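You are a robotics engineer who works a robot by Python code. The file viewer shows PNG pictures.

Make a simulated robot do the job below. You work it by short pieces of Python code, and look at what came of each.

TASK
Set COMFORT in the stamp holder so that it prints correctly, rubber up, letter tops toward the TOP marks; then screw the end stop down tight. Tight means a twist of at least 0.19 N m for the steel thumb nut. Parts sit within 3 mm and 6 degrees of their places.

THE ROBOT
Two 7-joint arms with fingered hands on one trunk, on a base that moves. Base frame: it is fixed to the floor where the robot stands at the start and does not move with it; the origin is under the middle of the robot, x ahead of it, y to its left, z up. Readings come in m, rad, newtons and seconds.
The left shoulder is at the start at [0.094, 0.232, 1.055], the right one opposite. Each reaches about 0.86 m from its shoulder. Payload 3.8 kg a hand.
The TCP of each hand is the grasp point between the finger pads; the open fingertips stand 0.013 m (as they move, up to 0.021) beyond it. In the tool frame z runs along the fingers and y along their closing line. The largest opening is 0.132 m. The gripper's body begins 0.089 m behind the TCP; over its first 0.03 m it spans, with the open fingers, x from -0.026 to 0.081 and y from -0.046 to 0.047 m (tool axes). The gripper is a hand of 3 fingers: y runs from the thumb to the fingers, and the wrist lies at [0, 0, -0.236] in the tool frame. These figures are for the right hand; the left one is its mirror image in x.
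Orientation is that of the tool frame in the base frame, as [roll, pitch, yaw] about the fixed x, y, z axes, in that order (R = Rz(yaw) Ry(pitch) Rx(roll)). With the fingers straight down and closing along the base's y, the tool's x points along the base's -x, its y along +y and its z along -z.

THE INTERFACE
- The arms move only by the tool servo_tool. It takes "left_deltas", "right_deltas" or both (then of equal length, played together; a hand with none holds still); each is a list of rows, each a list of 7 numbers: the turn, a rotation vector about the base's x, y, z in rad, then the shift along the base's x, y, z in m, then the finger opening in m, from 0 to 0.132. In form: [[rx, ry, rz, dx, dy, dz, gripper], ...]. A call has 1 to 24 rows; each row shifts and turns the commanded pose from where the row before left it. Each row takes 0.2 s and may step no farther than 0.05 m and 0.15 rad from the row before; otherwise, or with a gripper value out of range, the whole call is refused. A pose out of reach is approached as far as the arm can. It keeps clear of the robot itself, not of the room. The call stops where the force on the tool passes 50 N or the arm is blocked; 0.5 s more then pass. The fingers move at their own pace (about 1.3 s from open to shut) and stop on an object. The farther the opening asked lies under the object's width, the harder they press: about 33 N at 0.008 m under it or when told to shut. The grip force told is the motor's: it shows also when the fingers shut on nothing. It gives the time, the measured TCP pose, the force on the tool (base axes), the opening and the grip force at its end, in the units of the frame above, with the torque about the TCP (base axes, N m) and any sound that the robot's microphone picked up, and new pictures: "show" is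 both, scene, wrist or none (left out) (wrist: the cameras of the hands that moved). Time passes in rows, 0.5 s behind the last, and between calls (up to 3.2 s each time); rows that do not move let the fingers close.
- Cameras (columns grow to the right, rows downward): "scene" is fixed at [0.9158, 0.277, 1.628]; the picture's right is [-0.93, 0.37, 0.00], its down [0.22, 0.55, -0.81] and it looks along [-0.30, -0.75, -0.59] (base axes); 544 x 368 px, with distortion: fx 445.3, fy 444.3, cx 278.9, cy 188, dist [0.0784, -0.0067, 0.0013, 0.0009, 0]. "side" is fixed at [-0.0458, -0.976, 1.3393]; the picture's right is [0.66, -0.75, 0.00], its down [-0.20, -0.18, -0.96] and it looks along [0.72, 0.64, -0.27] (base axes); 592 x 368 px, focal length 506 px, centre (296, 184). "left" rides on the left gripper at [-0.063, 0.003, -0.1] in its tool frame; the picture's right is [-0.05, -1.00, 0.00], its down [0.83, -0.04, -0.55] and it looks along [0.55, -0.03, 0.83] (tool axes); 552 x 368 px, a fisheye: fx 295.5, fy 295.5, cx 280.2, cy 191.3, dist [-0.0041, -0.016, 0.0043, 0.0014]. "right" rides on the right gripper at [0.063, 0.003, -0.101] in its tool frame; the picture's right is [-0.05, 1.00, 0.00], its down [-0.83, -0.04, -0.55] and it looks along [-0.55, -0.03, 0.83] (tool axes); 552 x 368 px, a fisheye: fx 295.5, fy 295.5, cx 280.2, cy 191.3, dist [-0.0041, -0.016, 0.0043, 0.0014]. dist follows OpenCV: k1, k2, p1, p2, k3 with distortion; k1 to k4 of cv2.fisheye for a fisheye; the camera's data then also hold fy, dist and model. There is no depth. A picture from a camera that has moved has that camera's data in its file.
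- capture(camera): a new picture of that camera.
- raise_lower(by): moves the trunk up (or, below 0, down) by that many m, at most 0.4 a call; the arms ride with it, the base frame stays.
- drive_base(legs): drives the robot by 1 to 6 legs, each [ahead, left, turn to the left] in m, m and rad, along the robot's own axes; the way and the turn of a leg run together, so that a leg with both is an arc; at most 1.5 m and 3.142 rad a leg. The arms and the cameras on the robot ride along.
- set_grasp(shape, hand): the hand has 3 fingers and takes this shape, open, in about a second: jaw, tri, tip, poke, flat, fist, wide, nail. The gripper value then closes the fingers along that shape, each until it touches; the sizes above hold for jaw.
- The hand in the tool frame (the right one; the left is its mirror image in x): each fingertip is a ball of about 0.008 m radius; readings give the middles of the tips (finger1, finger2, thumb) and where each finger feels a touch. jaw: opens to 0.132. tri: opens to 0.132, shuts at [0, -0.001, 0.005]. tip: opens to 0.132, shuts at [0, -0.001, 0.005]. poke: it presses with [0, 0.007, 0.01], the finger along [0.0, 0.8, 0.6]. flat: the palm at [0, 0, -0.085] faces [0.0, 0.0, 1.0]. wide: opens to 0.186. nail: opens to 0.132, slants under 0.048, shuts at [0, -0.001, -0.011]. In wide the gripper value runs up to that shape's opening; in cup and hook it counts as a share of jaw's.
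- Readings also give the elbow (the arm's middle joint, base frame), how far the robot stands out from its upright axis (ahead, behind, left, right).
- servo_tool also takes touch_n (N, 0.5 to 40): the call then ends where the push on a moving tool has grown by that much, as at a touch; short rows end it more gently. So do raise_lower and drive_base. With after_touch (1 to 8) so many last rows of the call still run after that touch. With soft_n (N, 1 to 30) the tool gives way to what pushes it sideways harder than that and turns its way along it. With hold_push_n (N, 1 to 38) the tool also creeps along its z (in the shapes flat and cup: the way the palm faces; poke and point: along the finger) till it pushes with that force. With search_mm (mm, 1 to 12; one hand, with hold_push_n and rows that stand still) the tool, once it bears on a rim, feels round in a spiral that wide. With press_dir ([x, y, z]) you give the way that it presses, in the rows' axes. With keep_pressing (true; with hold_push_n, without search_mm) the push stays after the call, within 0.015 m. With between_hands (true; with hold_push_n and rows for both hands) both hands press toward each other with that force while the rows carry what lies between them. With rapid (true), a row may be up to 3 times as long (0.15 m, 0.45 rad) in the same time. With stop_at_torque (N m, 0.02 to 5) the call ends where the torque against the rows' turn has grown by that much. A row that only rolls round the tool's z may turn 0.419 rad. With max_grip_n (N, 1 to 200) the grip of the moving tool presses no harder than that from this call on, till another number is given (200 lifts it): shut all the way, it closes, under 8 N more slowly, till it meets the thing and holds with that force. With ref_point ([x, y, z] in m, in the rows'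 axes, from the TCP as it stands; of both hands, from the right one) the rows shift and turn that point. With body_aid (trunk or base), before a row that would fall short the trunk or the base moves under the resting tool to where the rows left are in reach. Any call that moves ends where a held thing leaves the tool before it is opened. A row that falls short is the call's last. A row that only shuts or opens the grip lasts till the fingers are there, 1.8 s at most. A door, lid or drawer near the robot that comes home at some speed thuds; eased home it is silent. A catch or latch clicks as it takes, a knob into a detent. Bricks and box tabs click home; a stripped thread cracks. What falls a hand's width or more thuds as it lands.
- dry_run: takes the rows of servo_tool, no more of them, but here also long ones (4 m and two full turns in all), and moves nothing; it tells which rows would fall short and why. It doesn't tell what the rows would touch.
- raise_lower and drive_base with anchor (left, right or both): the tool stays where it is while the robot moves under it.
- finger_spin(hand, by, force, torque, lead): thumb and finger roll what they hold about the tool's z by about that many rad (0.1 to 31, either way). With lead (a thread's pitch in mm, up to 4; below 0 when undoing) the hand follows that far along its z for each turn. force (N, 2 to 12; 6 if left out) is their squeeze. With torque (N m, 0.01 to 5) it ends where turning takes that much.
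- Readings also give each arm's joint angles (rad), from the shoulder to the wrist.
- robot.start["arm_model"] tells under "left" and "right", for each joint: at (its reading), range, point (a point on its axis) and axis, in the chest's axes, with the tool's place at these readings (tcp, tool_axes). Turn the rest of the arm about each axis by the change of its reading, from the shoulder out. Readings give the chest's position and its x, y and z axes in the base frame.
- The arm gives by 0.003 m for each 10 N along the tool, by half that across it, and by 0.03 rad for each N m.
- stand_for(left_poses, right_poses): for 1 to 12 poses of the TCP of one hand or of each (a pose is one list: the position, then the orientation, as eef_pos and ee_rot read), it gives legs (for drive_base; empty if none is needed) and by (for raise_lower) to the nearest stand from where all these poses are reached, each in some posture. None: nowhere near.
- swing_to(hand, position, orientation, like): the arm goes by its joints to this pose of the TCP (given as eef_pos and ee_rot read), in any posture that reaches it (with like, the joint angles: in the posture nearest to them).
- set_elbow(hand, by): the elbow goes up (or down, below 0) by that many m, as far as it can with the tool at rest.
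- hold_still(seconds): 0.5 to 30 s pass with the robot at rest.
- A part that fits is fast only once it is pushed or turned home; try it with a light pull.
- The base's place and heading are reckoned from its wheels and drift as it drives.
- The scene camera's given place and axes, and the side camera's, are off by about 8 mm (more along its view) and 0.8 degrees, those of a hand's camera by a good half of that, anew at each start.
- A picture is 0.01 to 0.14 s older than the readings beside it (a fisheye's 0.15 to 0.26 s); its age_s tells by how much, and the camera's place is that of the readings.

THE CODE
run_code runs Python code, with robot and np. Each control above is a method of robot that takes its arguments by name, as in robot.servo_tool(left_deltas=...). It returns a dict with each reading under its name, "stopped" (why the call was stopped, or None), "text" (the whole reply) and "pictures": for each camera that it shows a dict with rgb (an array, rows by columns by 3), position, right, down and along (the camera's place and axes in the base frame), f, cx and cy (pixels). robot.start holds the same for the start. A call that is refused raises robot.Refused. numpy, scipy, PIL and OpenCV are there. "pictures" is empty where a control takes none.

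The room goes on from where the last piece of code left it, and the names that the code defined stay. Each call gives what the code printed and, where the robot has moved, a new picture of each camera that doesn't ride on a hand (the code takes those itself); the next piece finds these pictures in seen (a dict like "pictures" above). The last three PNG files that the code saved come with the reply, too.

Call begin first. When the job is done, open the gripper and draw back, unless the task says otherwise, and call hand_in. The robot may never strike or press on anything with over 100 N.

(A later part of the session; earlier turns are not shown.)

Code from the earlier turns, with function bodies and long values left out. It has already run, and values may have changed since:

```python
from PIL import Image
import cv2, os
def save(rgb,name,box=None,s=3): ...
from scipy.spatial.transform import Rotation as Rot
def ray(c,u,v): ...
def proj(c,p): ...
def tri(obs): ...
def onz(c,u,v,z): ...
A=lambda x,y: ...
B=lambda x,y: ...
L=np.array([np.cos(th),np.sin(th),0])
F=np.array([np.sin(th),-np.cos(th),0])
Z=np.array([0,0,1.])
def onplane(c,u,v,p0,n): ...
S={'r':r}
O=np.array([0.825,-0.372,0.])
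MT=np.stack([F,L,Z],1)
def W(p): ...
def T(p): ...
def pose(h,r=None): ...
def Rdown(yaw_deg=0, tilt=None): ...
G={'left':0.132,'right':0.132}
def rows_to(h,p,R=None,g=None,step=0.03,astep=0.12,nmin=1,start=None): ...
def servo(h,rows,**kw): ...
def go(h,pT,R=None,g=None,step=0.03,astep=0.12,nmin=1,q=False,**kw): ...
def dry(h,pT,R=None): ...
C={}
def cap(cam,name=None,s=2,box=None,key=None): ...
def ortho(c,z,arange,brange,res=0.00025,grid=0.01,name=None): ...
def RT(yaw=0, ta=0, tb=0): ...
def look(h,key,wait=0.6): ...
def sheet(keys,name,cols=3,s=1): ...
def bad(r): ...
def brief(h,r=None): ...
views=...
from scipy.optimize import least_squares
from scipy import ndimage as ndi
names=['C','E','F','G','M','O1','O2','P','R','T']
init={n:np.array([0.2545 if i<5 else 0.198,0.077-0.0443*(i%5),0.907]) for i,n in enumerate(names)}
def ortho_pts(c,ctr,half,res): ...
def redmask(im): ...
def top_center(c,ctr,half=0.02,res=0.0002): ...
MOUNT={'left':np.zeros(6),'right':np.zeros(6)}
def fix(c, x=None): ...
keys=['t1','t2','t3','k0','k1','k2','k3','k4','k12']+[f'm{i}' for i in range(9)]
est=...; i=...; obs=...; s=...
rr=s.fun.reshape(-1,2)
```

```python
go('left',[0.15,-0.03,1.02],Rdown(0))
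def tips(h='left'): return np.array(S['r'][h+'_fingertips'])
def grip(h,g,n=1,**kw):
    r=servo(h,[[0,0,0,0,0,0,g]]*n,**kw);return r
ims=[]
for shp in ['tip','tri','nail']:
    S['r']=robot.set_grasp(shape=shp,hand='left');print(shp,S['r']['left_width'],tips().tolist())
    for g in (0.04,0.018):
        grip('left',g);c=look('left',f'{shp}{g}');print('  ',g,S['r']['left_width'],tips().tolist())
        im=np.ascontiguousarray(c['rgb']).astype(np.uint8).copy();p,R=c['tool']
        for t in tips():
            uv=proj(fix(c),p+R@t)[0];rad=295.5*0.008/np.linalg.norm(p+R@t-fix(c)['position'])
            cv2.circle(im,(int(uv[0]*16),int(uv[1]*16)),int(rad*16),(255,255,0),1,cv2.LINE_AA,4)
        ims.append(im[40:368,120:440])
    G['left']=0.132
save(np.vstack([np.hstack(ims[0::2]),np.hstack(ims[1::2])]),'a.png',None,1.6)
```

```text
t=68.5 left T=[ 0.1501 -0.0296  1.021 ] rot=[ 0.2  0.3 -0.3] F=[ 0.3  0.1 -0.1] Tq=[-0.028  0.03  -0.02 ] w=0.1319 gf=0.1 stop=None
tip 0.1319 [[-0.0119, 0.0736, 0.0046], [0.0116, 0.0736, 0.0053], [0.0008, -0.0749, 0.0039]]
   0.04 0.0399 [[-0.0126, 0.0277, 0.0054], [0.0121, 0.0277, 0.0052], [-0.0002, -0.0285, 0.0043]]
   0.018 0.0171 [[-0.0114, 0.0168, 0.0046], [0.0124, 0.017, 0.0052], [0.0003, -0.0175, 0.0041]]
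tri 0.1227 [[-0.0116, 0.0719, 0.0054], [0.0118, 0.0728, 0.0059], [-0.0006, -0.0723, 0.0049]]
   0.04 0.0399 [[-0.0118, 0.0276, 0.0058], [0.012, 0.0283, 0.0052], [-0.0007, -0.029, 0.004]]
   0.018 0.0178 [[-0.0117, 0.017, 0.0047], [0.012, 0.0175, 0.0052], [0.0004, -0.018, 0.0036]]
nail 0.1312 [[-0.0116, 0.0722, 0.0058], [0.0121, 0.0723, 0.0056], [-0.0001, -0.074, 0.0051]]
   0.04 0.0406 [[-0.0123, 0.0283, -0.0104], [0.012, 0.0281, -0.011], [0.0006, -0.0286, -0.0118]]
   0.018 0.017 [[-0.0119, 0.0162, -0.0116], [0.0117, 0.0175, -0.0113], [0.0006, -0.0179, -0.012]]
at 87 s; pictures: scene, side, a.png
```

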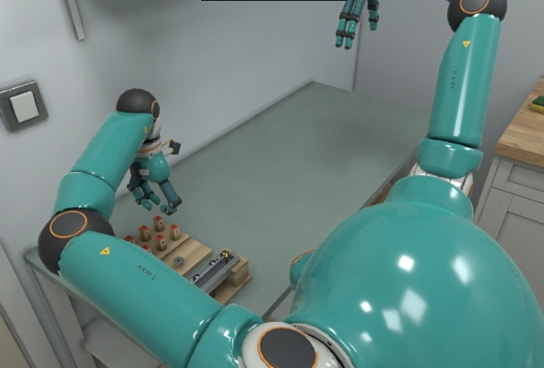

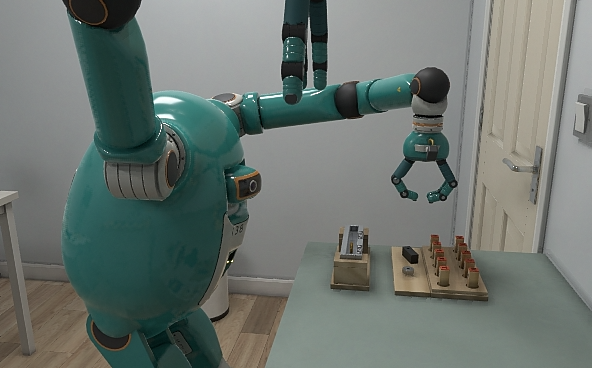

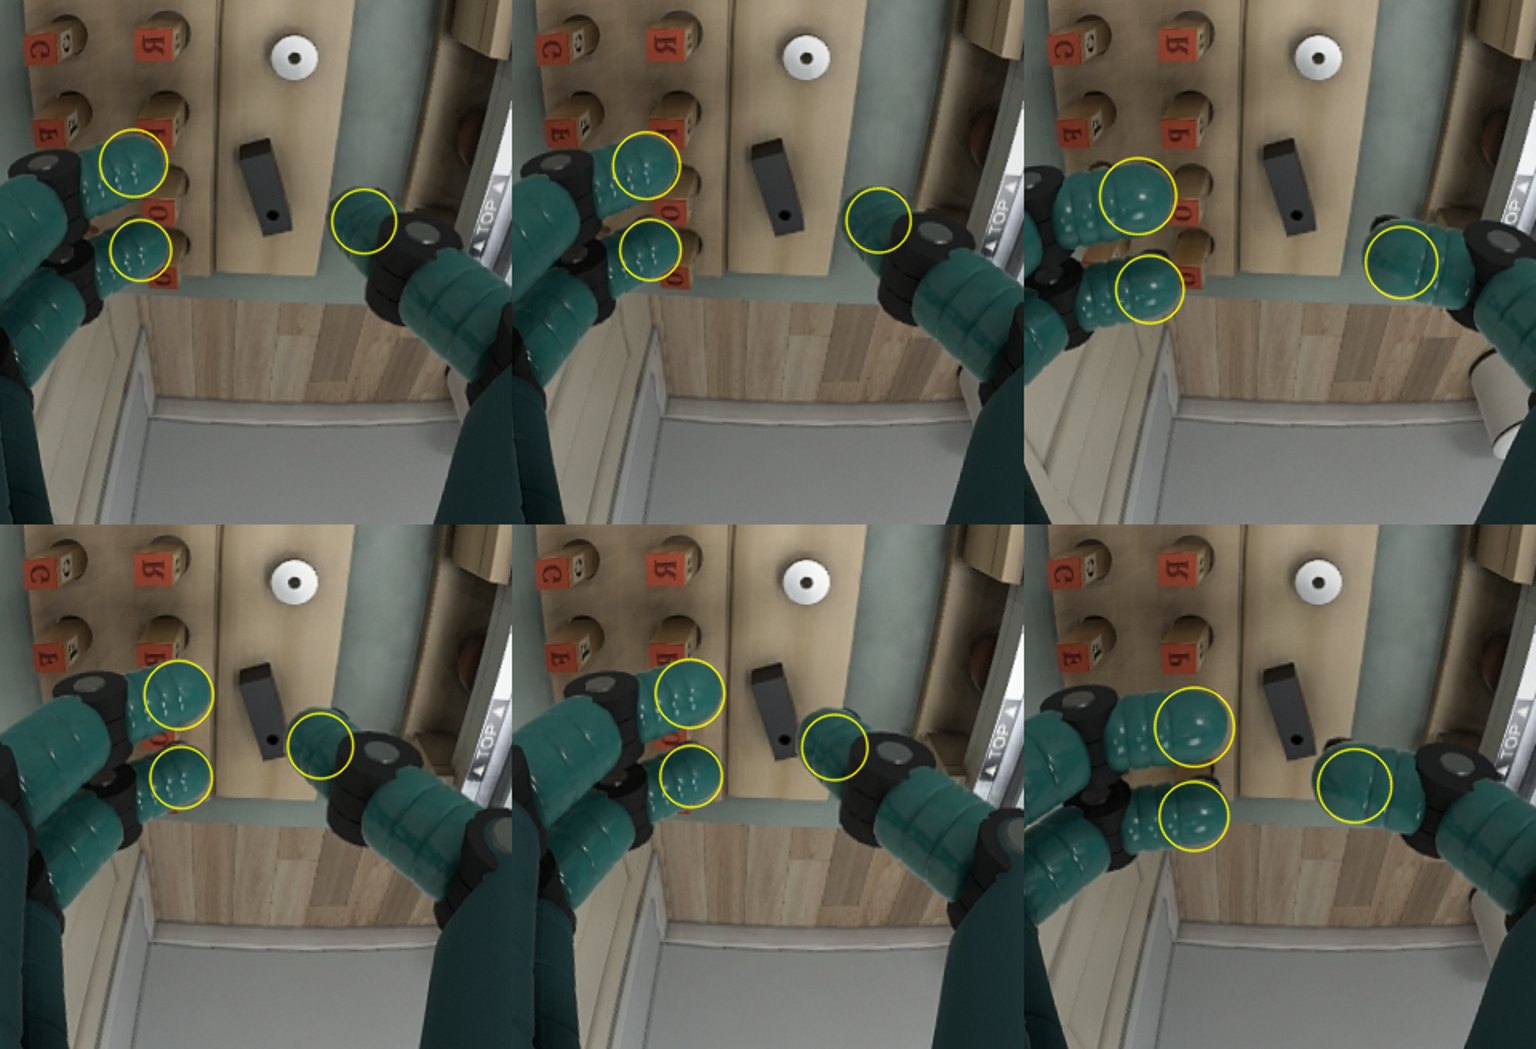

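```python
S['r']=robot.set_grasp(shape='jaw',hand='left');G['left']=0.132
go('left',[0.008,0.08,0.99],Rdown(0),q=True)
go('left',[0.008,0.08,0.965],Rdown(0));look('left','h4')
go('left',[0.008,0.02,0.965],Rdown(0));look('left','h5')
go('left',[0.008,-0.06,0.975],Rdown(0));look('left','h6')
go('left',[0.008,-0.12,0.975],Rdown(0));look('left','h7')
go('left',[0.06,-0.07,0.99],Rdown(0));look('left','h8')
go('left',[-0.04,-0.07,0.99],Rdown(0));look('left','h9')
def zfit(k1,k2,ar,br,zs):
    out=[]
    for z in zs:
        a=cv2.cvtColor(ortho(fix(C[k1]),z,ar,br,0.0002,0),cv2.COLOR_RGB2GRAY).astype(np.float32)
        b=cv2.cvtColor(ortho(fix(C[k2]),z,ar,br,0.0002,0),cv2.COLOR_RGB2GRAY).astype(np.float32)
        out.append(np.corrcoef(a.ravel(),b.ravel())[0,1])
    return zs[int(np.argmax(out))],max(out)
zs=np.arange(0.912,0.935,0.00025)
print(zfit('h5','h7',(0.02,0.034),(-0.008,0.044),zs),zfit('h6','h7',(0.018,0.033),(-0.092,-0.04),zs),zfit('h8','h9',(0.018,0.033),(-0.092,-0.04),zs),zfit('h8','h9',(0.02,0.034),(-0.008,0.044),zs),zfit('h3','h1',(0.02,0.034),(-0.008,0.044),zs))
sheet(['h4','h5','h6','h7','h8','h9'],'a.png')
```

```text
t=90.0 left T=[0.0082 0.0804 0.9654] rot=[ 0.2  0.1 -0.1] F=[ 0.1 -0.4  0.4] Tq=[-0.022  0.002  0.   ] w=0.1313 gf=0.0 stop=None
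t=91.7 left T=[0.008  0.0199 0.9652] rot=[ 0.2  0.1 -0.1] F=[ 0.   1.2 -0.3] Tq=[-0.014 -0.003  0.01 ] w=0.1313 gf=0.1 stop=None
t=93.3 left T=[ 0.0075 -0.061   0.9741] rot=[ 0.1 -0.   0.5] F=[0.7 0.2 0.1] Tq=[-0.005 -0.008  0.02 ] w=0.1313 gf=0.0 stop=None
t=94.7 left T=[ 0.0095 -0.1195  0.9781] rot=[ 0.1  0.2 -0.1] F=[-0.6  1.1 -0.2] Tq=[ 0.017 -0.011 -0.04 ] w=0.1313 gf=0.1 stop=None
t=96.3 left T=[ 0.0595 -0.0703  0.9902] rot=[-0.1  0.4 -0.1] F=[-1.1  0.8 -0.1] Tq=[ 0.002  0.022 -0.02 ] w=0.1313 gf=0.1 stop=None
t=98.0 left T=[-0.0434 -0.0698  0.9863] rot=[-0.  -0.4 -0.1] F=[ 0.1 -0.2 -0.3] Tq=[0.005 0.008 0.   ] w=0.1313 gf=0.0 stop=None
(np.float64(0.9219999999999989), np.float64(0.829849393176939)) (np.float64(0.9199999999999992), np.float64(0.4089327237810135)) (np.float64(0.921749999999999), np.float64(0.7217184262002572)) (np.float64(0.921749999999999), np.float64(0.8640831876221048)) (np.float64(0.9189999999999993), np.float64(0.5451444736508243))
at 99 s; pictures: scene, side, a.png
```

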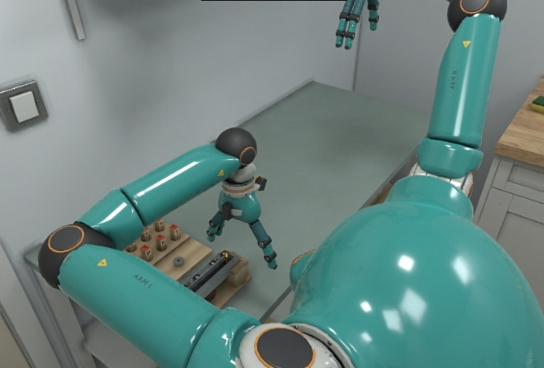

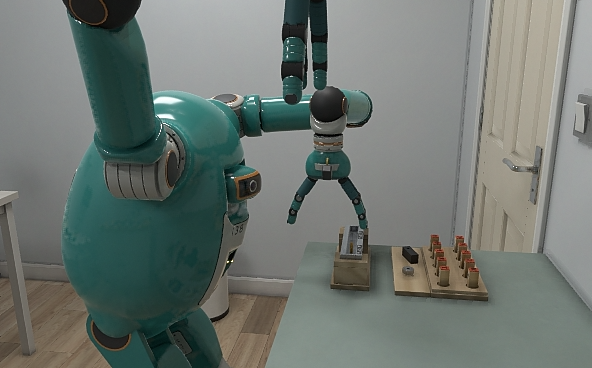

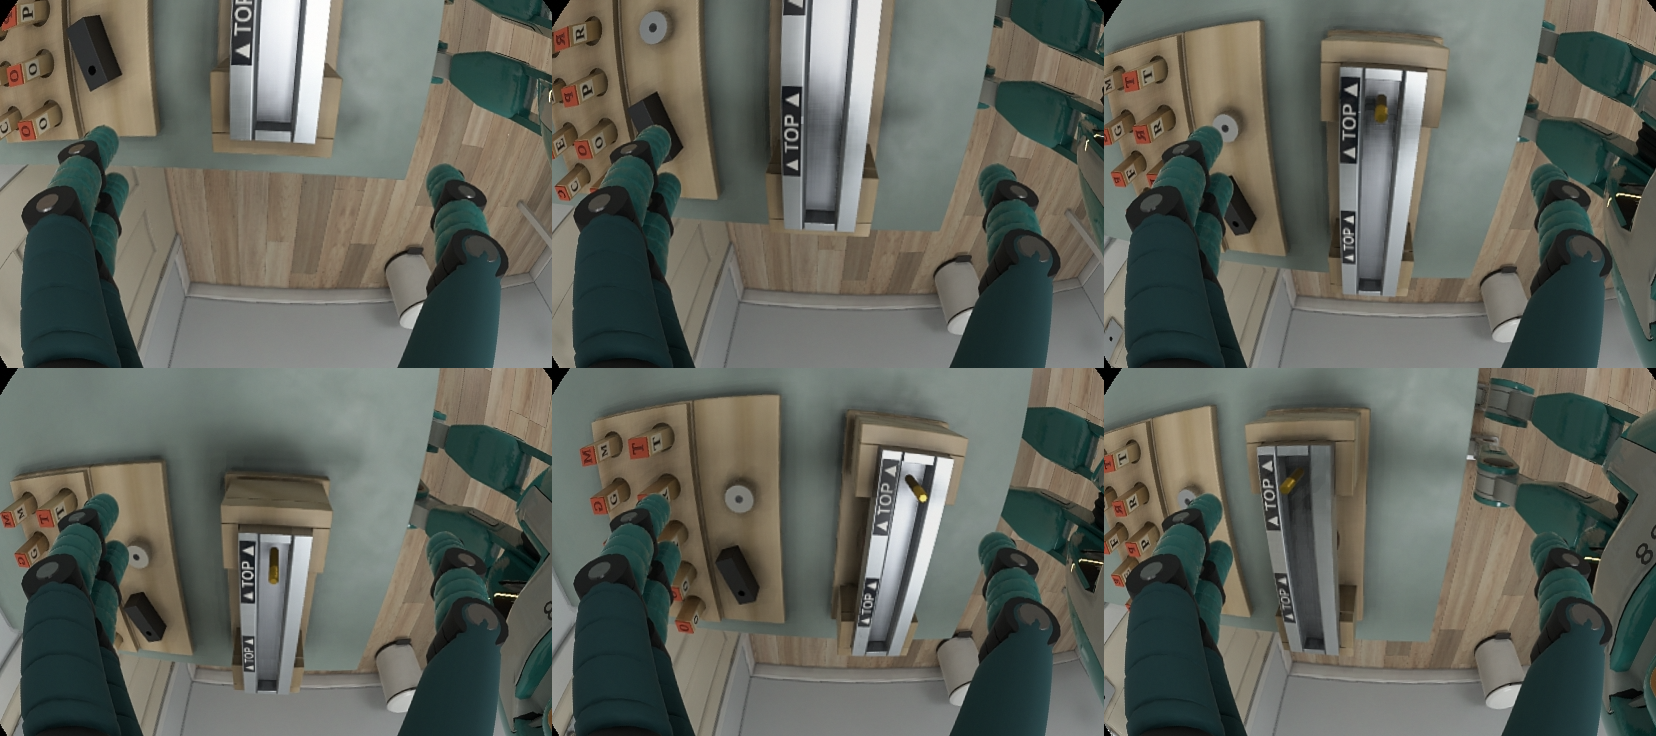

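```python
ims=[ortho(fix(C[k]),0.9218,(-0.02,0.04),(-0.105,0.095),0.000125) for k in ['h4','h5','h6']]
Image.fromarray(np.vstack(ims)).save('a.png')
ims=[ortho(fix(C[k]),0.9218,(-0.02,0.04),(-0.105,0.095),0.000125) for k in ['h7','h8','h9']]
Image.fromarray(np.vstack(ims)).save('b.png')
print(S['r']['text'])
```

```text
t: 98.6
left_eef_pos: [0.7432, -0.3738, 0.9878]
left_ee_rot: [3.137, 0.0, 0.567]
left_contact_force: [-0.3, 0.2, -0.1]
left_mean force: [-0.07, -0.03, 0.21]
left_ft_torque: [-0.01, 0.0, 0.03]
left_width: 0.1313
left_grip_force: 0.1
left_shape: jaw
left_fingertips: [[-0.0123, 0.0732, 0.006], [0.0118, 0.0742, 0.0059], [-0.0007, -0.0751, 0.0043]]
left_joint angles: [1.878, 0.532, -1.121, 1.936, -1.459, 1.709, -1.332]
left_elbow: [1.0129, -0.2508, 1.1787]
right_eef_pos: [0.3594, -0.6271, 1.2982]
right_ee_rot: [-3.141, 0.0, 2.14]
right_contact_force: [0.3, -0.2, -0.2]
right_mean force: [-0.22, -0.19, 0.3]
right_ft_torque: [-0.03, 0.0, 0.01]
right_width: 0.1319
right_grip_force: 0.1
right_shape: jaw
right_fingertips: [[0.0117, 0.0738, 0.0046], [-0.0118, 0.074, 0.0047], [0.0003, -0.0749, 0.0038]]
right_joint angles: [0.286, 2.564, -0.044, 1.045, -0.641, 1.95, 1.314]
right_elbow: [0.2944, -0.3694, 1.4033]
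trunk travel left (down, up): [-0.439, 0.042]
robot x, y, heading: [0.5965, -0.0636, -0.997]
stands out: [0.444, 0.28, 0.319, 0.591]
chest position: [0.6044, -0.076, 1.1435]
chest axes: [[0.5168, -0.8022, -0.2991], [0.8407, 0.5416, 0.0], [0.162, -0.2514, 0.9542]]
at 99 s; pictures: a.png, b.png
```

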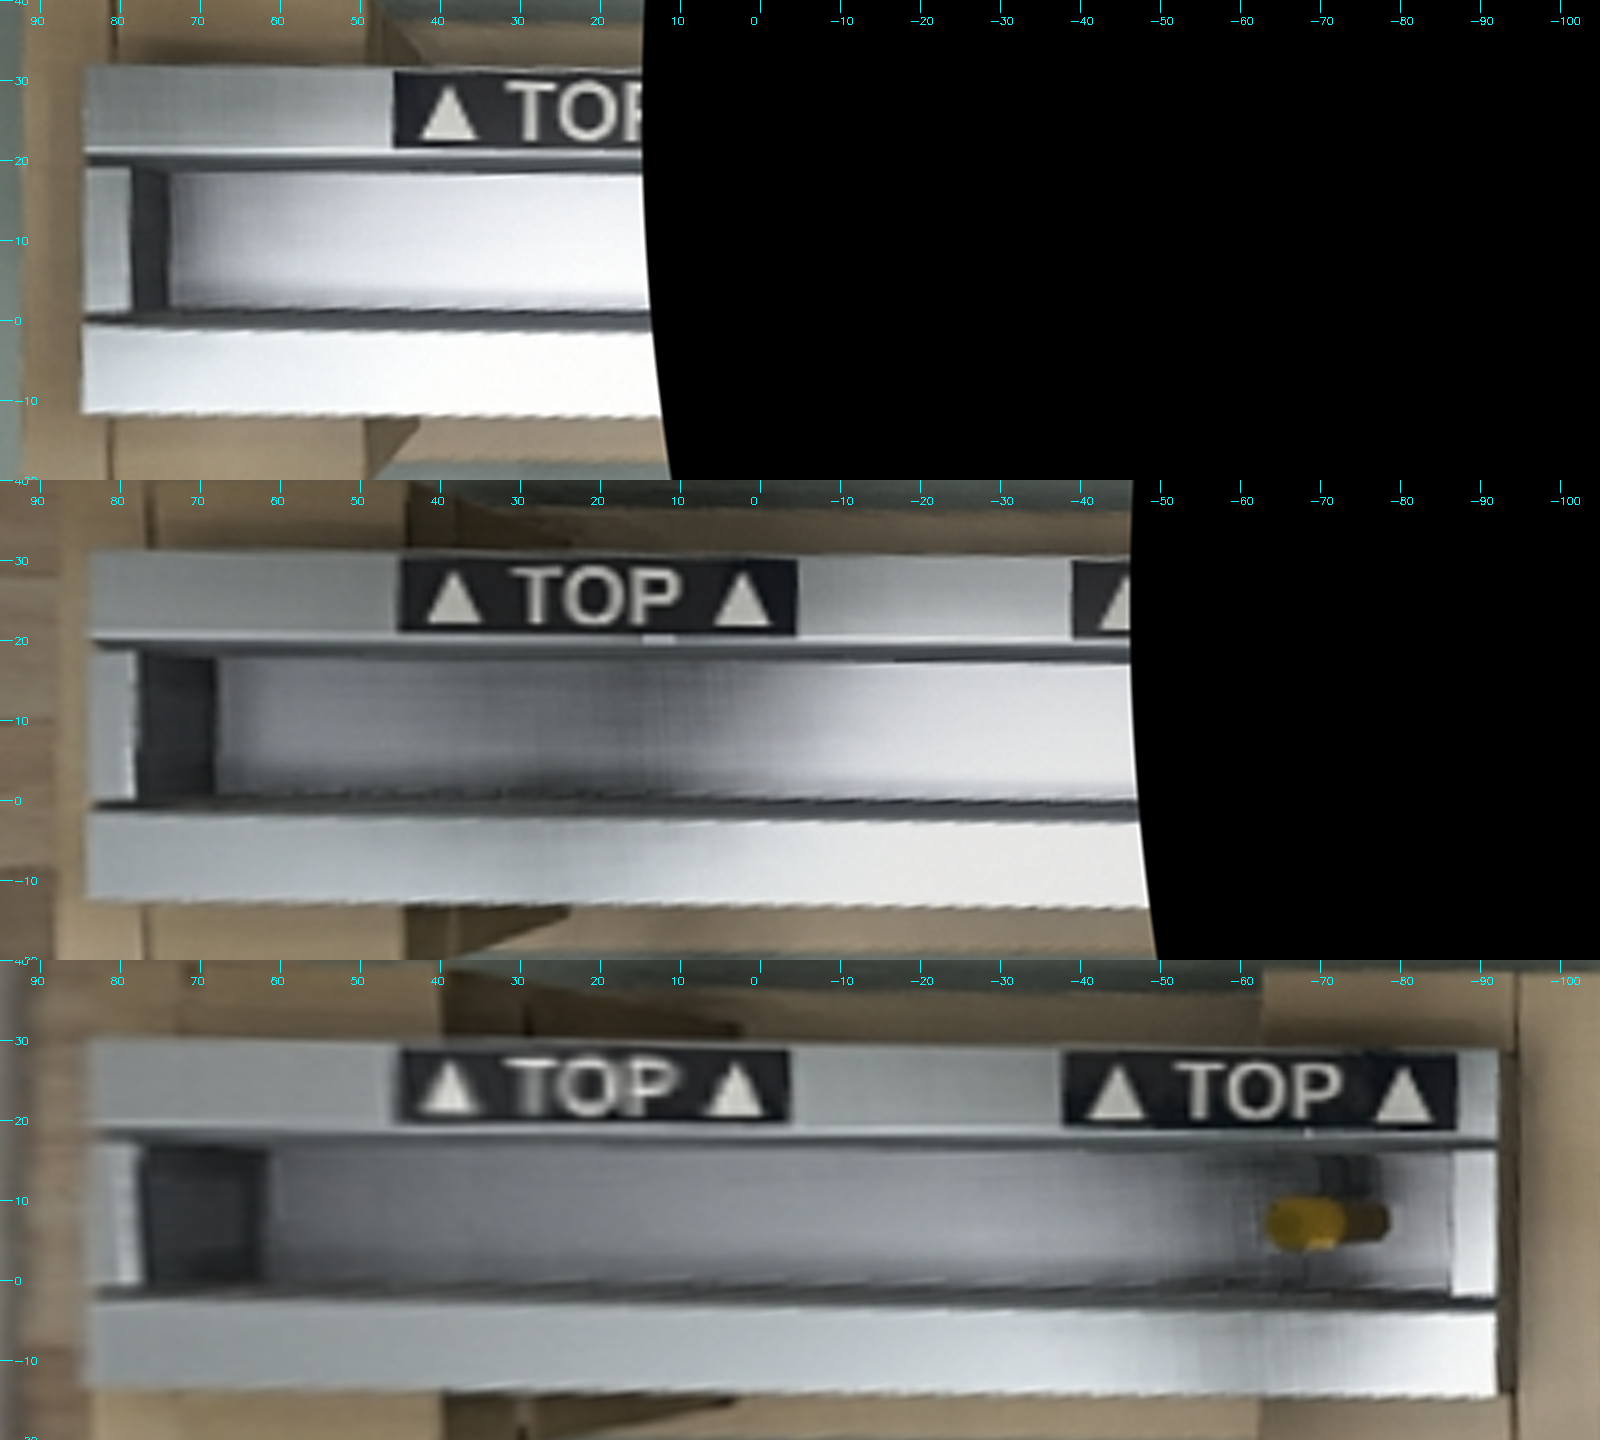

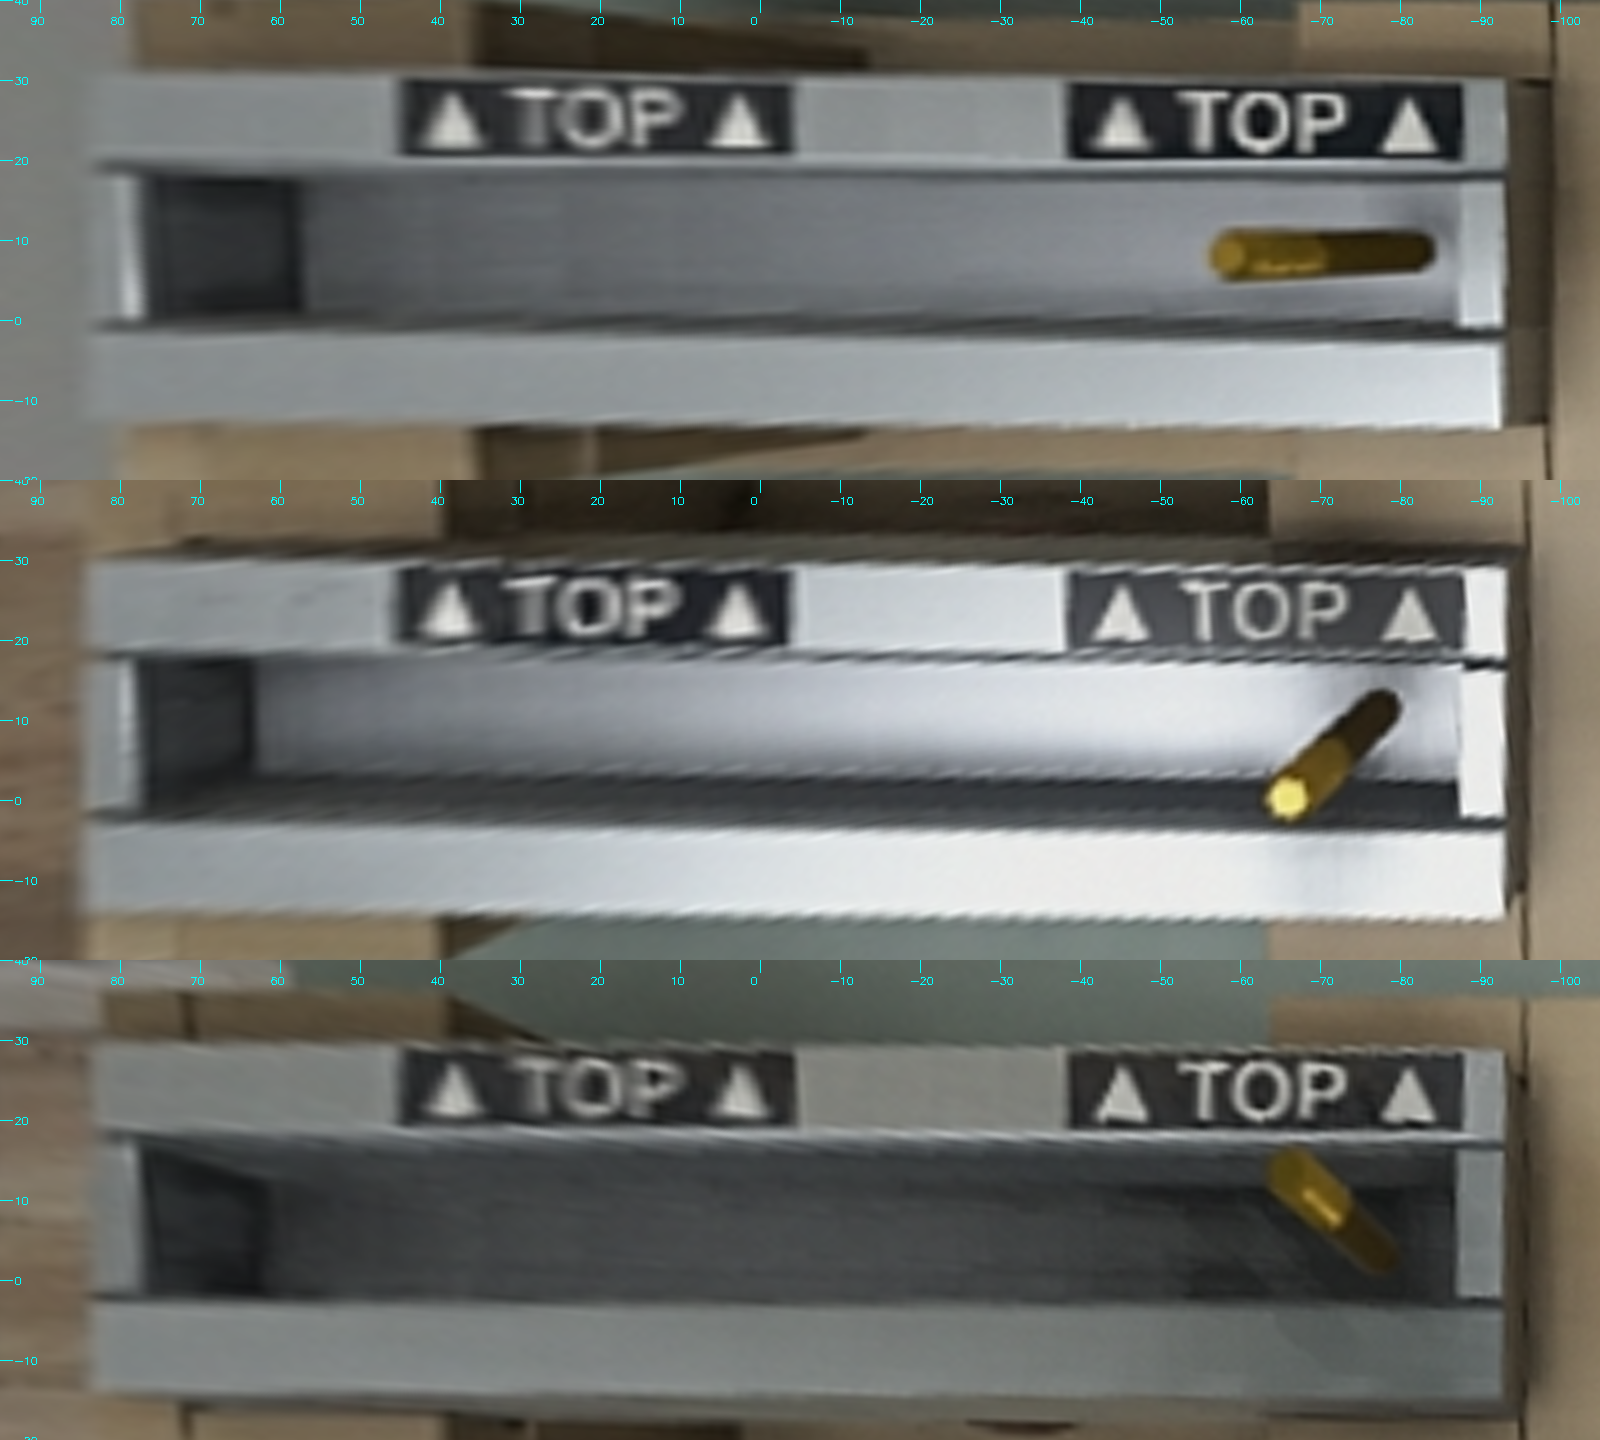

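```python
S['r']=robot.set_grasp(shape='tip',hand='left');G['left']=0.132
go('left',[0.1947,-0.0945,0.99],Rdown(0),g=0.04)
def mv(h,dT,n=1,rot=(0,0,0),g=None,pad=0,q=False,**kw):
    d=MT@np.array(dT,float)/n;rv=MT@np.radians(rot)/n;g=G[h] if g is None else g
    r=servo(h,[list(rv)+list(d)+[g]]*n+[[0,0,0,0,0,0,g]]*pad,**kw)
    if not q or bad(r): brief(h)
    return r
for d in [(0,0,0),(0,0,0),(0,0,-0.02),(0,0,0),(0,0,0),(0.001,0,0),(0.001,0,0),(-0.002,0,0),(0,0,-0.02),(0,0,0),(0,0,0)]:
    mv('left',d,n=2)
```

```text
t=101.6 left T=[ 0.1949 -0.0954  0.9908] rot=[ 0.   0.1 -0.2] F=[-0.8  0.8 -0.5] Tq=[ 0.017 -0.011  0.05 ] w=0.0408 gf=0.0 stop=None
t=102.1 left T=[ 0.1949 -0.0952  0.9909] rot=[ 0.1 -0.3 -0.1] F=[ 0.3 -0.7 -0.7] Tq=[ 0.011 -0.019 -0.01 ] w=0.0393 gf=0.1 stop=None
   > left_mean force: [0.11, 0.03, 0.04]
   > right_mean force: [-0.55, 0.05, -0.04]
t=102.6 left T=[ 0.1949 -0.0952  0.9908] rot=[ 0.1 -0.3 -0.1] F=[ 0.9  0.1 -0.1] Tq=[ 0.002  0.022 -0.01 ] w=0.0399 gf=0.1 stop=None
   > left_mean force: [0.1, -0.24, -0.52]
   > right_mean force: [0.23, 0.21, 0.2]
t=103.5 left T=[ 0.1944 -0.0951  0.9704] rot=[ 0.1 -0.3 -0.1] F=[ 1.4 -0.6  0.8] Tq=[-0.019 -0.011  0.   ] w=0.0399 gf=0.0 stop=None
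t=104.0 left T=[ 0.1944 -0.0957  0.9706] rot=[ 0.1 -0.3 -0.1] F=[ 0.5 -0.4 -0.9] Tq=[-0.019 -0.011  0.01 ] w=0.0399 gf=0.0 stop=None
   > left_mean force: [0.16, -0.25, -0.23]
   > right_mean force: [0.23, -0.23, 0.1]
t=104.5 left T=[ 0.1944 -0.0954  0.9705] rot=[ 0.1 -0.3 -0.1] F=[ 0.2 -0.2  0. ] Tq=[ 0.025 -0.016 -0.01 ] w=0.0399 gf=0.1 stop=None
   > left_mean force: [-0.65, -0.08, -0.11]
   > right_mean force: [0.2, 0.05, 0.17]
t=105.4 left T=[ 0.1958 -0.0958  0.9692] rot=[ 0.1 -0.3 -0.1] F=[ 0.5 -0.4  0. ] Tq=[-0.053  0.01   0.01 ] w=0.0399 gf=0.1 stop=None
t=105.9 left T=[ 0.1974 -0.0944  0.9701] rot=[ 0.1 -0.3 -0.1] F=[0.2 0.8 0.6] Tq=[ 0.008  0.031 -0.01 ] w=0.0399 gf=0.1 stop=None
t=106.6 left T=[ 0.1947 -0.0951  0.9699] rot=[ 0.1 -0.3 -0.1] F=[ 0.1 -0.9  0.1] Tq=[ 0.006 -0.028  0.01 ] w=0.0399 gf=0.1 stop=None
t=107.3 left T=[ 0.1959 -0.0951  0.9504] rot=[ 0.1 -0.3 -0.1] F=[ 0.2  0.3 -0.3] Tq=[-0.018  0.047 -0.02 ] w=0.0399 gf=0.0 stop=None
t=107.7 left T=[ 0.1959 -0.0953  0.9508] rot=[ 0.1 -0.3 -0.1] F=[-0.1  0.2  0.9] Tq=[-0.005 -0.008 -0.02 ] w=0.0399 gf=0.1 stop=None
   > left_mean force: [-0.06, -0.01, 0.21]
   > right_mean force: [-0.13, -0.26, 0.02]
t=108.2 left T=[ 0.1959 -0.0953  0.9509] rot=[ 0.1 -0.3 -0.1] F=[-0.1  0.2 -0.1] Tq=[0.005 0.044 0.   ] w=0.0399 gf=0.0 stop=None
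   > left_mean force: [-0.16, 0.12, -0.13]
   > right_mean force: [0.01, -0.44, -0.01]
at 108 s; pictures: scene, side
```

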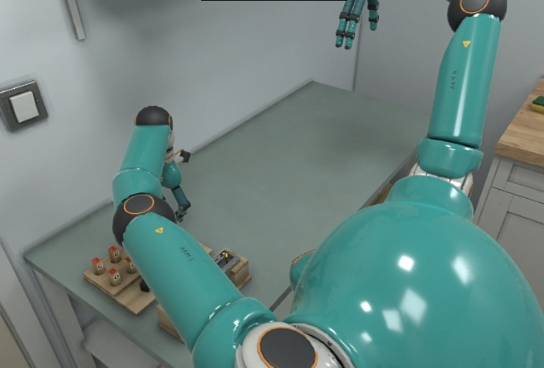

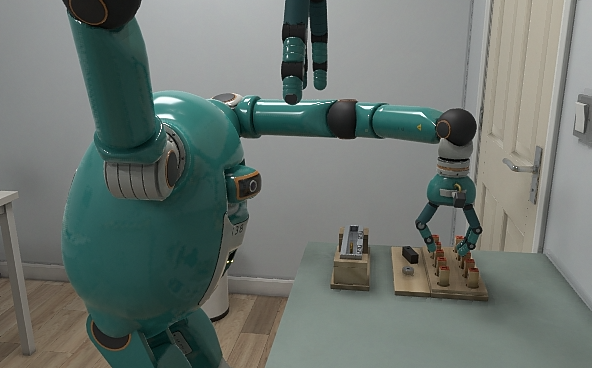

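```python
CMD={h:list(pose(h)) for h in ('left','right')}
CMD['left'][0]=W([0.195,-0.0952,0.9503])
def resync(h): CMD[h]=list(pose(h))
def blend(h,k=0.3):
    p,R=pose(h);p0,R0=CMD[h]
    if np.linalg.norm(p-p0)>0.006: k=1
    CMD[h]=[p0+k*(p-p0),Rot.from_rotvec(k*Rot.from_matrix(R@R0.T).as_rotvec()).as_matrix()@R0]
def servo(h,rows,k=0.25,**kw):
    r=None
    for i in range(0,len(rows),24):
        ch=rows[i:i+24]
        r=robot.servo_tool(**{h+'_deltas':[[float(x) for x in row] for row in ch]},**kw);S['r']=r
        G[h]=ch[-1][6]
        p,R=CMD[h]
        for row in ch: p=p+np.array(row[3:6]);R=Rot.from_rotvec(row[:3]).as_matrix()@R
        CMD[h]=[p,R]
        if bad(r) or any(x in kw for x in('hold_push_n','soft_n','ref_point')):
            resync(h)
            if bad(r): break
        elif np.abs(np.array(ch)[:,:6]).max()>0: blend(h,k)
    return r
def go(h,pT,R=None,g=None,step=0.03,astep=0.12,nmin=1,q=False,pad=0,**kw):
    rows=rows_to(h,W(pT),R,g,step,astep,nmin,start=CMD[h])
    r=servo(h,rows+[[0]*6+[rows[-1][6]]]*pad,**kw)
    if not q or bad(r): brief(h)
    return r
def brief(h,r=None):
    r=r or S['r'];p,R=pose(h,r)
    e=np.degrees(MT.T@Rot.from_matrix(R@Rdown().T).as_rotvec())
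    f=r.get(h+'_mean force',r[h+'_contact_force'])
    print(f"t={r['t']} {h} T={T(p)} rot={np.round(e,1)} F{'m' if h+'_mean force' in r else ''}={np.round(MT.T@np.array(f),1)} Tq={np.round(MT.T@np.array(r[h+'_ft_torque']),3)} w={r[h+'_width']} gf={r[h+'_grip_force']} stop={r['stopped']}")
    known=('t:','left_','right_','trunk travel','robot x','stands out','chest ','left joints allow','right joints allow')
    for ln in r['text'].split('\n'):
        if ln.strip() and (not ln.startswith(known) or 'touch' in ln.split(':')[0]): print('   >',ln)
def intool(c,pT):
    p,R=c['tool'];return R.T@(W(pT)-p)
go('left',[0.1947,-0.0945,0.925],Rdown(0),g=0.036,step=0.01)
c=look('left','g0');o=top_center(fix(c),est['T']);print(o,intool(c,o[0]))
save(c['rgb'],'a.png',None,2)
save(cap('side')['rgb'],'b.png',(390,170,510,310),6)
```

```text
t=109.3 left T=[ 0.1963 -0.0949  0.9249] rot=[-0.2  0.3 -0.1] F=[-0.2 -0.6 -0.1] Tq=[-0.025  0.016 -0.01 ] w=0.0341 gf=0.0 stop=None
(array([ 0.1949, -0.0947,  0.9043]), np.float64(263.52000000000004), ((101.0, 99.0), (84.0, 78.0), 90.0)) [ 0.0001 -0.0014  0.0204]
at 110 s; pictures: scene, side, a.png, b.png
```

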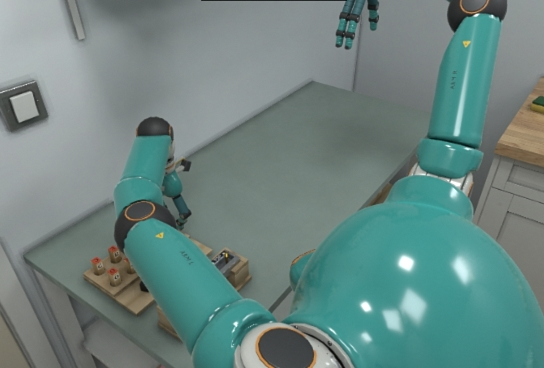

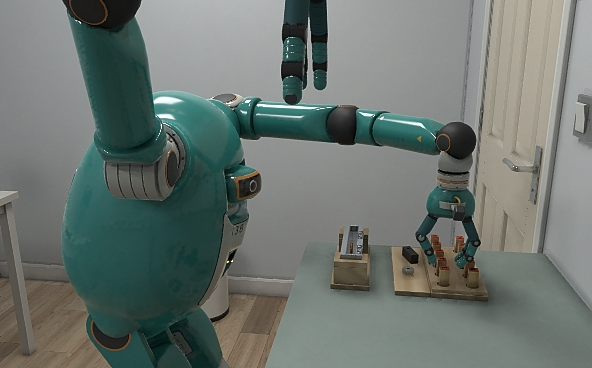

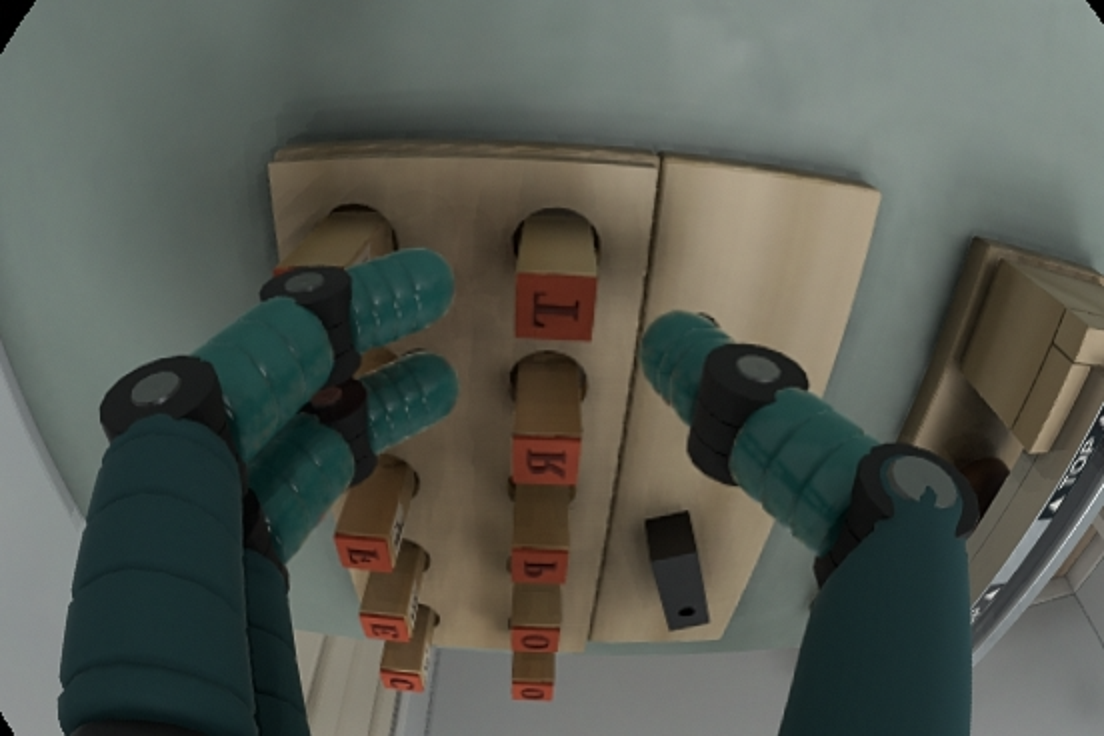

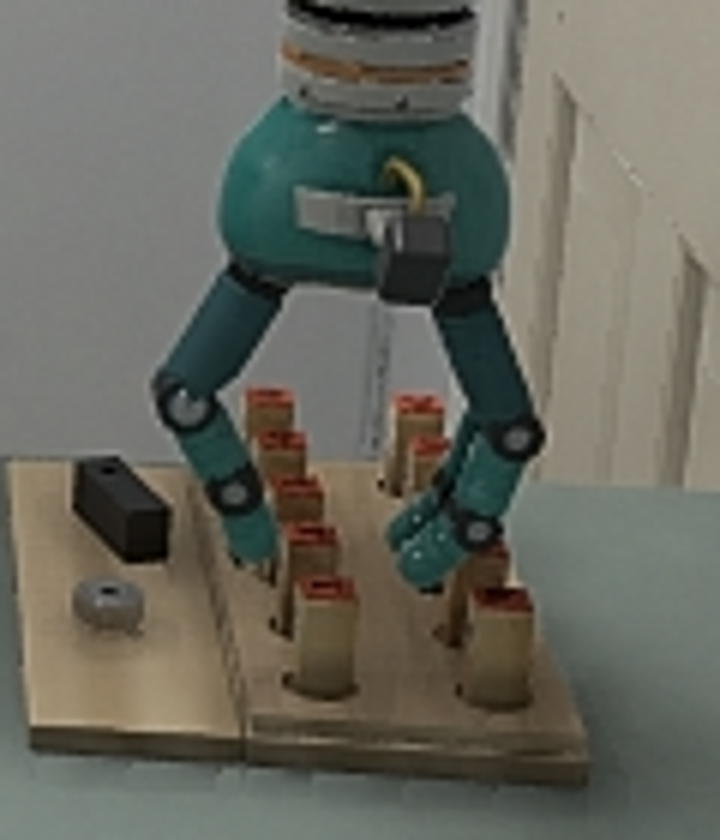

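```python
go('left',[0.1943,-0.0946,0.922],Rdown(0),g=0.028,pad=2)
go('left',[0.1943,-0.0946,0.9010],Rdown(0),step=0.005,touch_n=3)
c=look('left','g1');save(c['rgb'],'a.png',(130,60,430,300),3)
grip('left',0.0,max_grip_n=7);brief('left');print(tips())
c=look('left','g2');brief('left');save(c['rgb'],'b.png',(130,60,430,300),3)
save(cap('side')['rgb'],'c.png',(390,190,510,310),6)
print(S['r']['text'])
```

```text
t=110.8 left T=[ 0.1961 -0.0945  0.9218] rot=[-0.2  0.3 -0.1] Fm=[ 0.1 -0.1 -0.1] Tq=[-0.014 -0.003  0.01 ] w=0.0263 gf=0.0 stop=None
t=112.2 left T=[ 0.1942 -0.0936  0.9018] rot=[-0.2  0.3 -0.1] F=[-0.6  0.9 -0.3] Tq=[0.014 0.003 0.   ] w=0.0263 gf=0.0 stop=None
t=113.9 left T=[ 0.1942 -0.0937  0.9019] rot=[-0.2  0.3 -0.1] Fm=[ 0.1  0.  -0. ] Tq=[-0.016 -0.025  0.03 ] w=0.0122 gf=6.8 stop=None
   > left_touch: [[-0.0098, 0.009, 0.0049], -, [-0.0014, -0.0077, 0.004]]
[[-0.0116  0.0146  0.0055]
 [ 0.0121  0.0127  0.0034]
 [-0.0005 -0.014   0.0042]]
t=114.5 left T=[ 0.1941 -0.0936  0.9018] rot=[-0.2  0.3 -0.1] Fm=[-0.  -0.3  0.1] Tq=[0.028 0.006 0.   ] w=0.0125 gf=6.1 stop=None
   > left_touch: [[-0.0099, 0.0104, 0.0051], [0.0046, 0.0076, 0.0044], [-0.0019, -0.0066, 0.0039]]
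t: 114.5
left_eef_pos: [0.8507, -0.586, 0.9018]
left_ee_rot: [-3.137, 0.004, 0.567]
left_contact_force: [-0.2, 0.2, 0.3]
left_mean force: [-0.24, -0.15, 0.11]
left_ft_torque: [0.02, -0.02, 0.0]
left_width: 0.0125
left_grip_force: 6.1
left_shape: tip
left_fingertips: [[-0.0116, 0.0146, 0.0055], [0.0124, 0.0096, 0.0043], [0.0009, -0.0131, 0.0021]]
left_touch: [[-0.0099, 0.0104, 0.0051], [0.0046, 0.0076, 0.0044], [-0.0019, -0.0066, 0.0039]]
left_joint angles: [1.871, 0.199, -1.25, 0.719, -1.621, 1.56, -2.244]
left_elbow: [0.9229, -0.2953, 1.141]
right_eef_pos: [0.3594, -0.6271, 1.2982]
right_ee_rot: [-3.141, 0.0, 2.14]
right_contact_force: [-0.2, 0.7, -0.1]
right_mean force: [0.16, 0.36, 0.16]
right_ft_torque: [-0.02, 0.0, -0.03]
right_width: 0.1319
right_grip_force: 0.0
right_shape: jaw
right_fingertips: [[0.0117, 0.0738, 0.0046], [-0.0118, 0.074, 0.0047], [0.0003, -0.0749, 0.0038]]
right_joint angles: [0.286, 2.564, -0.044, 1.045, -0.641, 1.95, 1.314]
right_elbow: [0.2944, -0.3694, 1.4033]
trunk travel left (down, up): [-0.439, 0.042]
robot x, y, heading: [0.5965, -0.0636, -0.997]
stands out: [0.635, 0.28, 0.311, 0.591]
chest position: [0.6044, -0.076, 1.1435]
chest axes: [[0.5168, -0.8022, -0.2991], [0.8407, 0.5416, 0.0], [0.162, -0.2514, 0.9542]]
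at 115 s; pictures: scene, side, a.png, b.png, c.png
```

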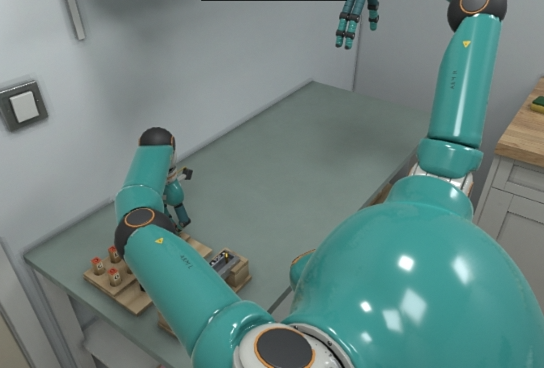

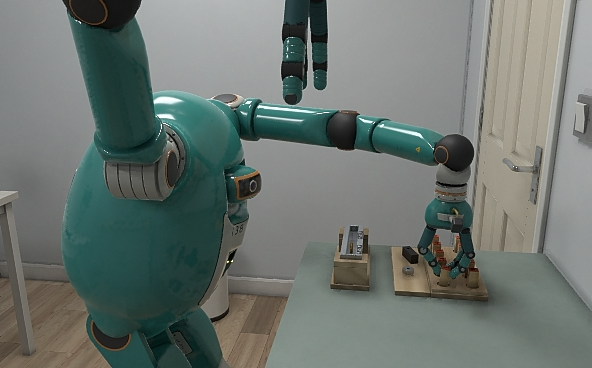

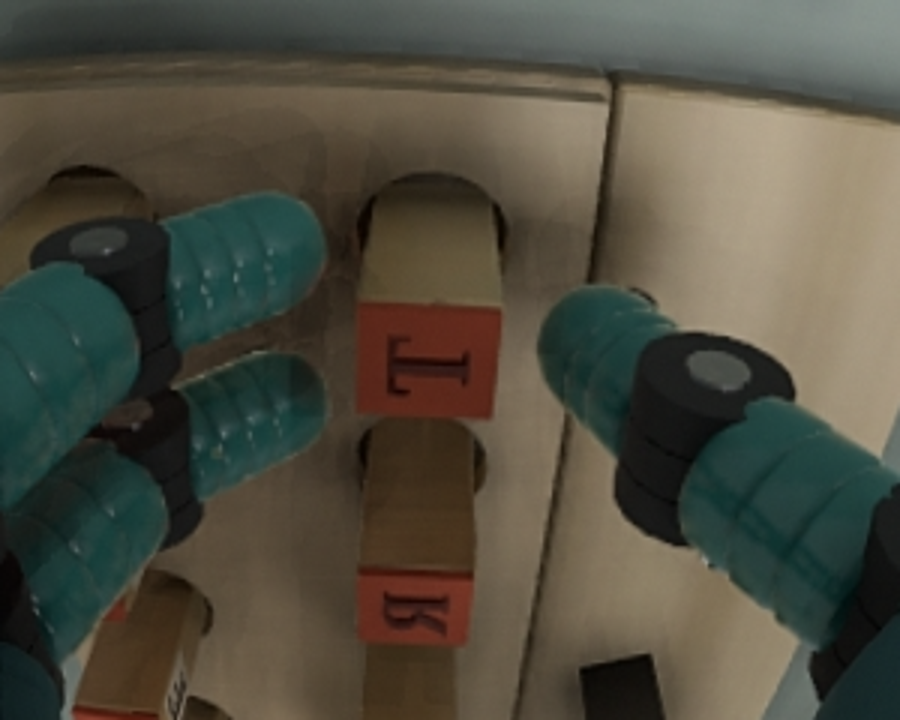

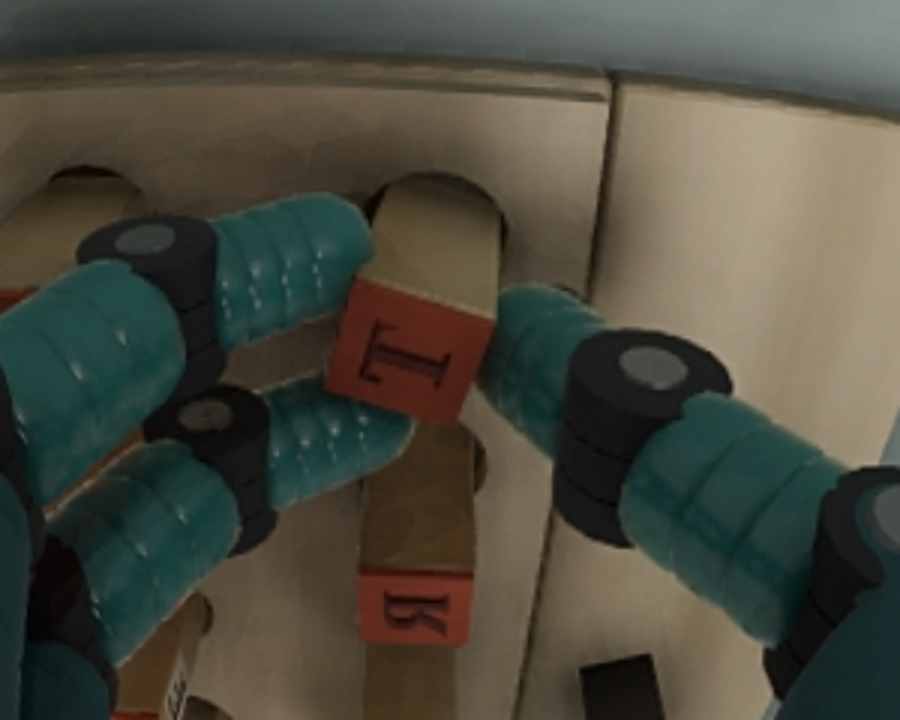

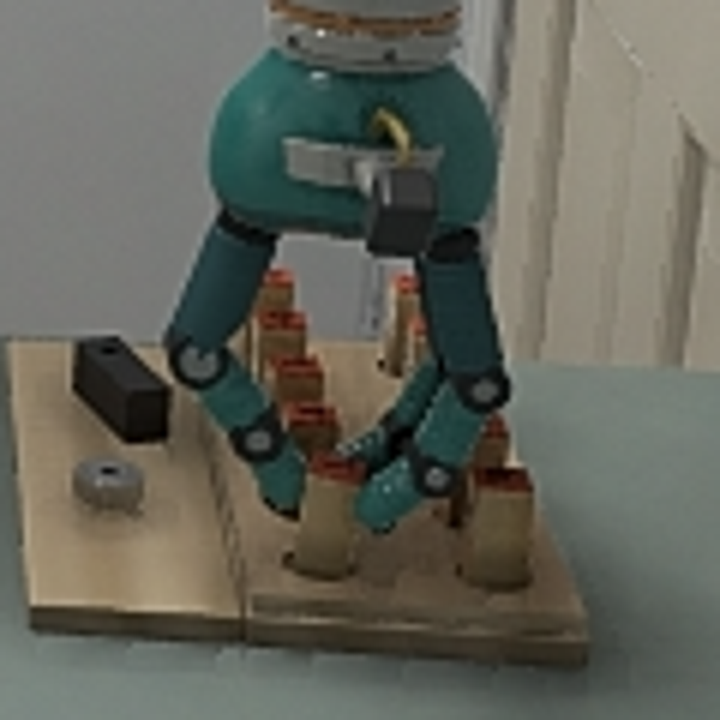

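```python
def top_rect(c,ctr,half=0.02,res=0.0001,show=None):
    im,AA,BB,ok=ortho_pts(c,ctr,half,res)
    m=ndi.binary_fill_holes(ndi.binary_closing(redmask(im)&ok,iterations=3))
    m=ndi.binary_opening(m,iterations=6)
    lab,n=ndi.label(m)
    if n==0: return None
    cnt=np.bincount(lab.ravel());cands=[k for k in range(1,n+1) if cnt[k]>0.3*cnt[1:].max()]
    k=min(cands,key=lambda k:np.hypot(AA[lab==k].mean()-ctr[0],BB[lab==k].mean()-ctr[1]));m=lab==k
    pts=np.stack([AA[m],BB[m]],1)
    hull=cv2.convexHull((pts*1000).astype(np.float32))
    (ca,cb),(w,h),ang=cv2.minAreaRect(hull)
    while ang>45: ang-=90;w,h=h,w
    while ang<=-45: ang+=90;w,h=h,w
    if show: save(np.clip(im,0,255),show,None,2)
    return dict(p=np.array([ca/1000,cb/1000,ctr[2]]),da=round(w,2),db=round(h,2),yaw=round(ang,2))
print(top_rect(fix(C['g1']),est['T']))
o=top_rect(fix(C['g2']),est['T']);print(o,intool(C['g2'],o['p']))
```

```text
{'p': array([ 0.1955, -0.0937,  0.9043]), 'da': 17.1, 'db': 16.5, 'yaw': 0.0}
{'p': array([ 0.198 , -0.0947,  0.9043]), 'da': 18.3, 'db': 16.52, 'yaw': -16.99} [-0.001   0.0039 -0.0026]
at 115 s; pictures: none, as the robot has not moved
```

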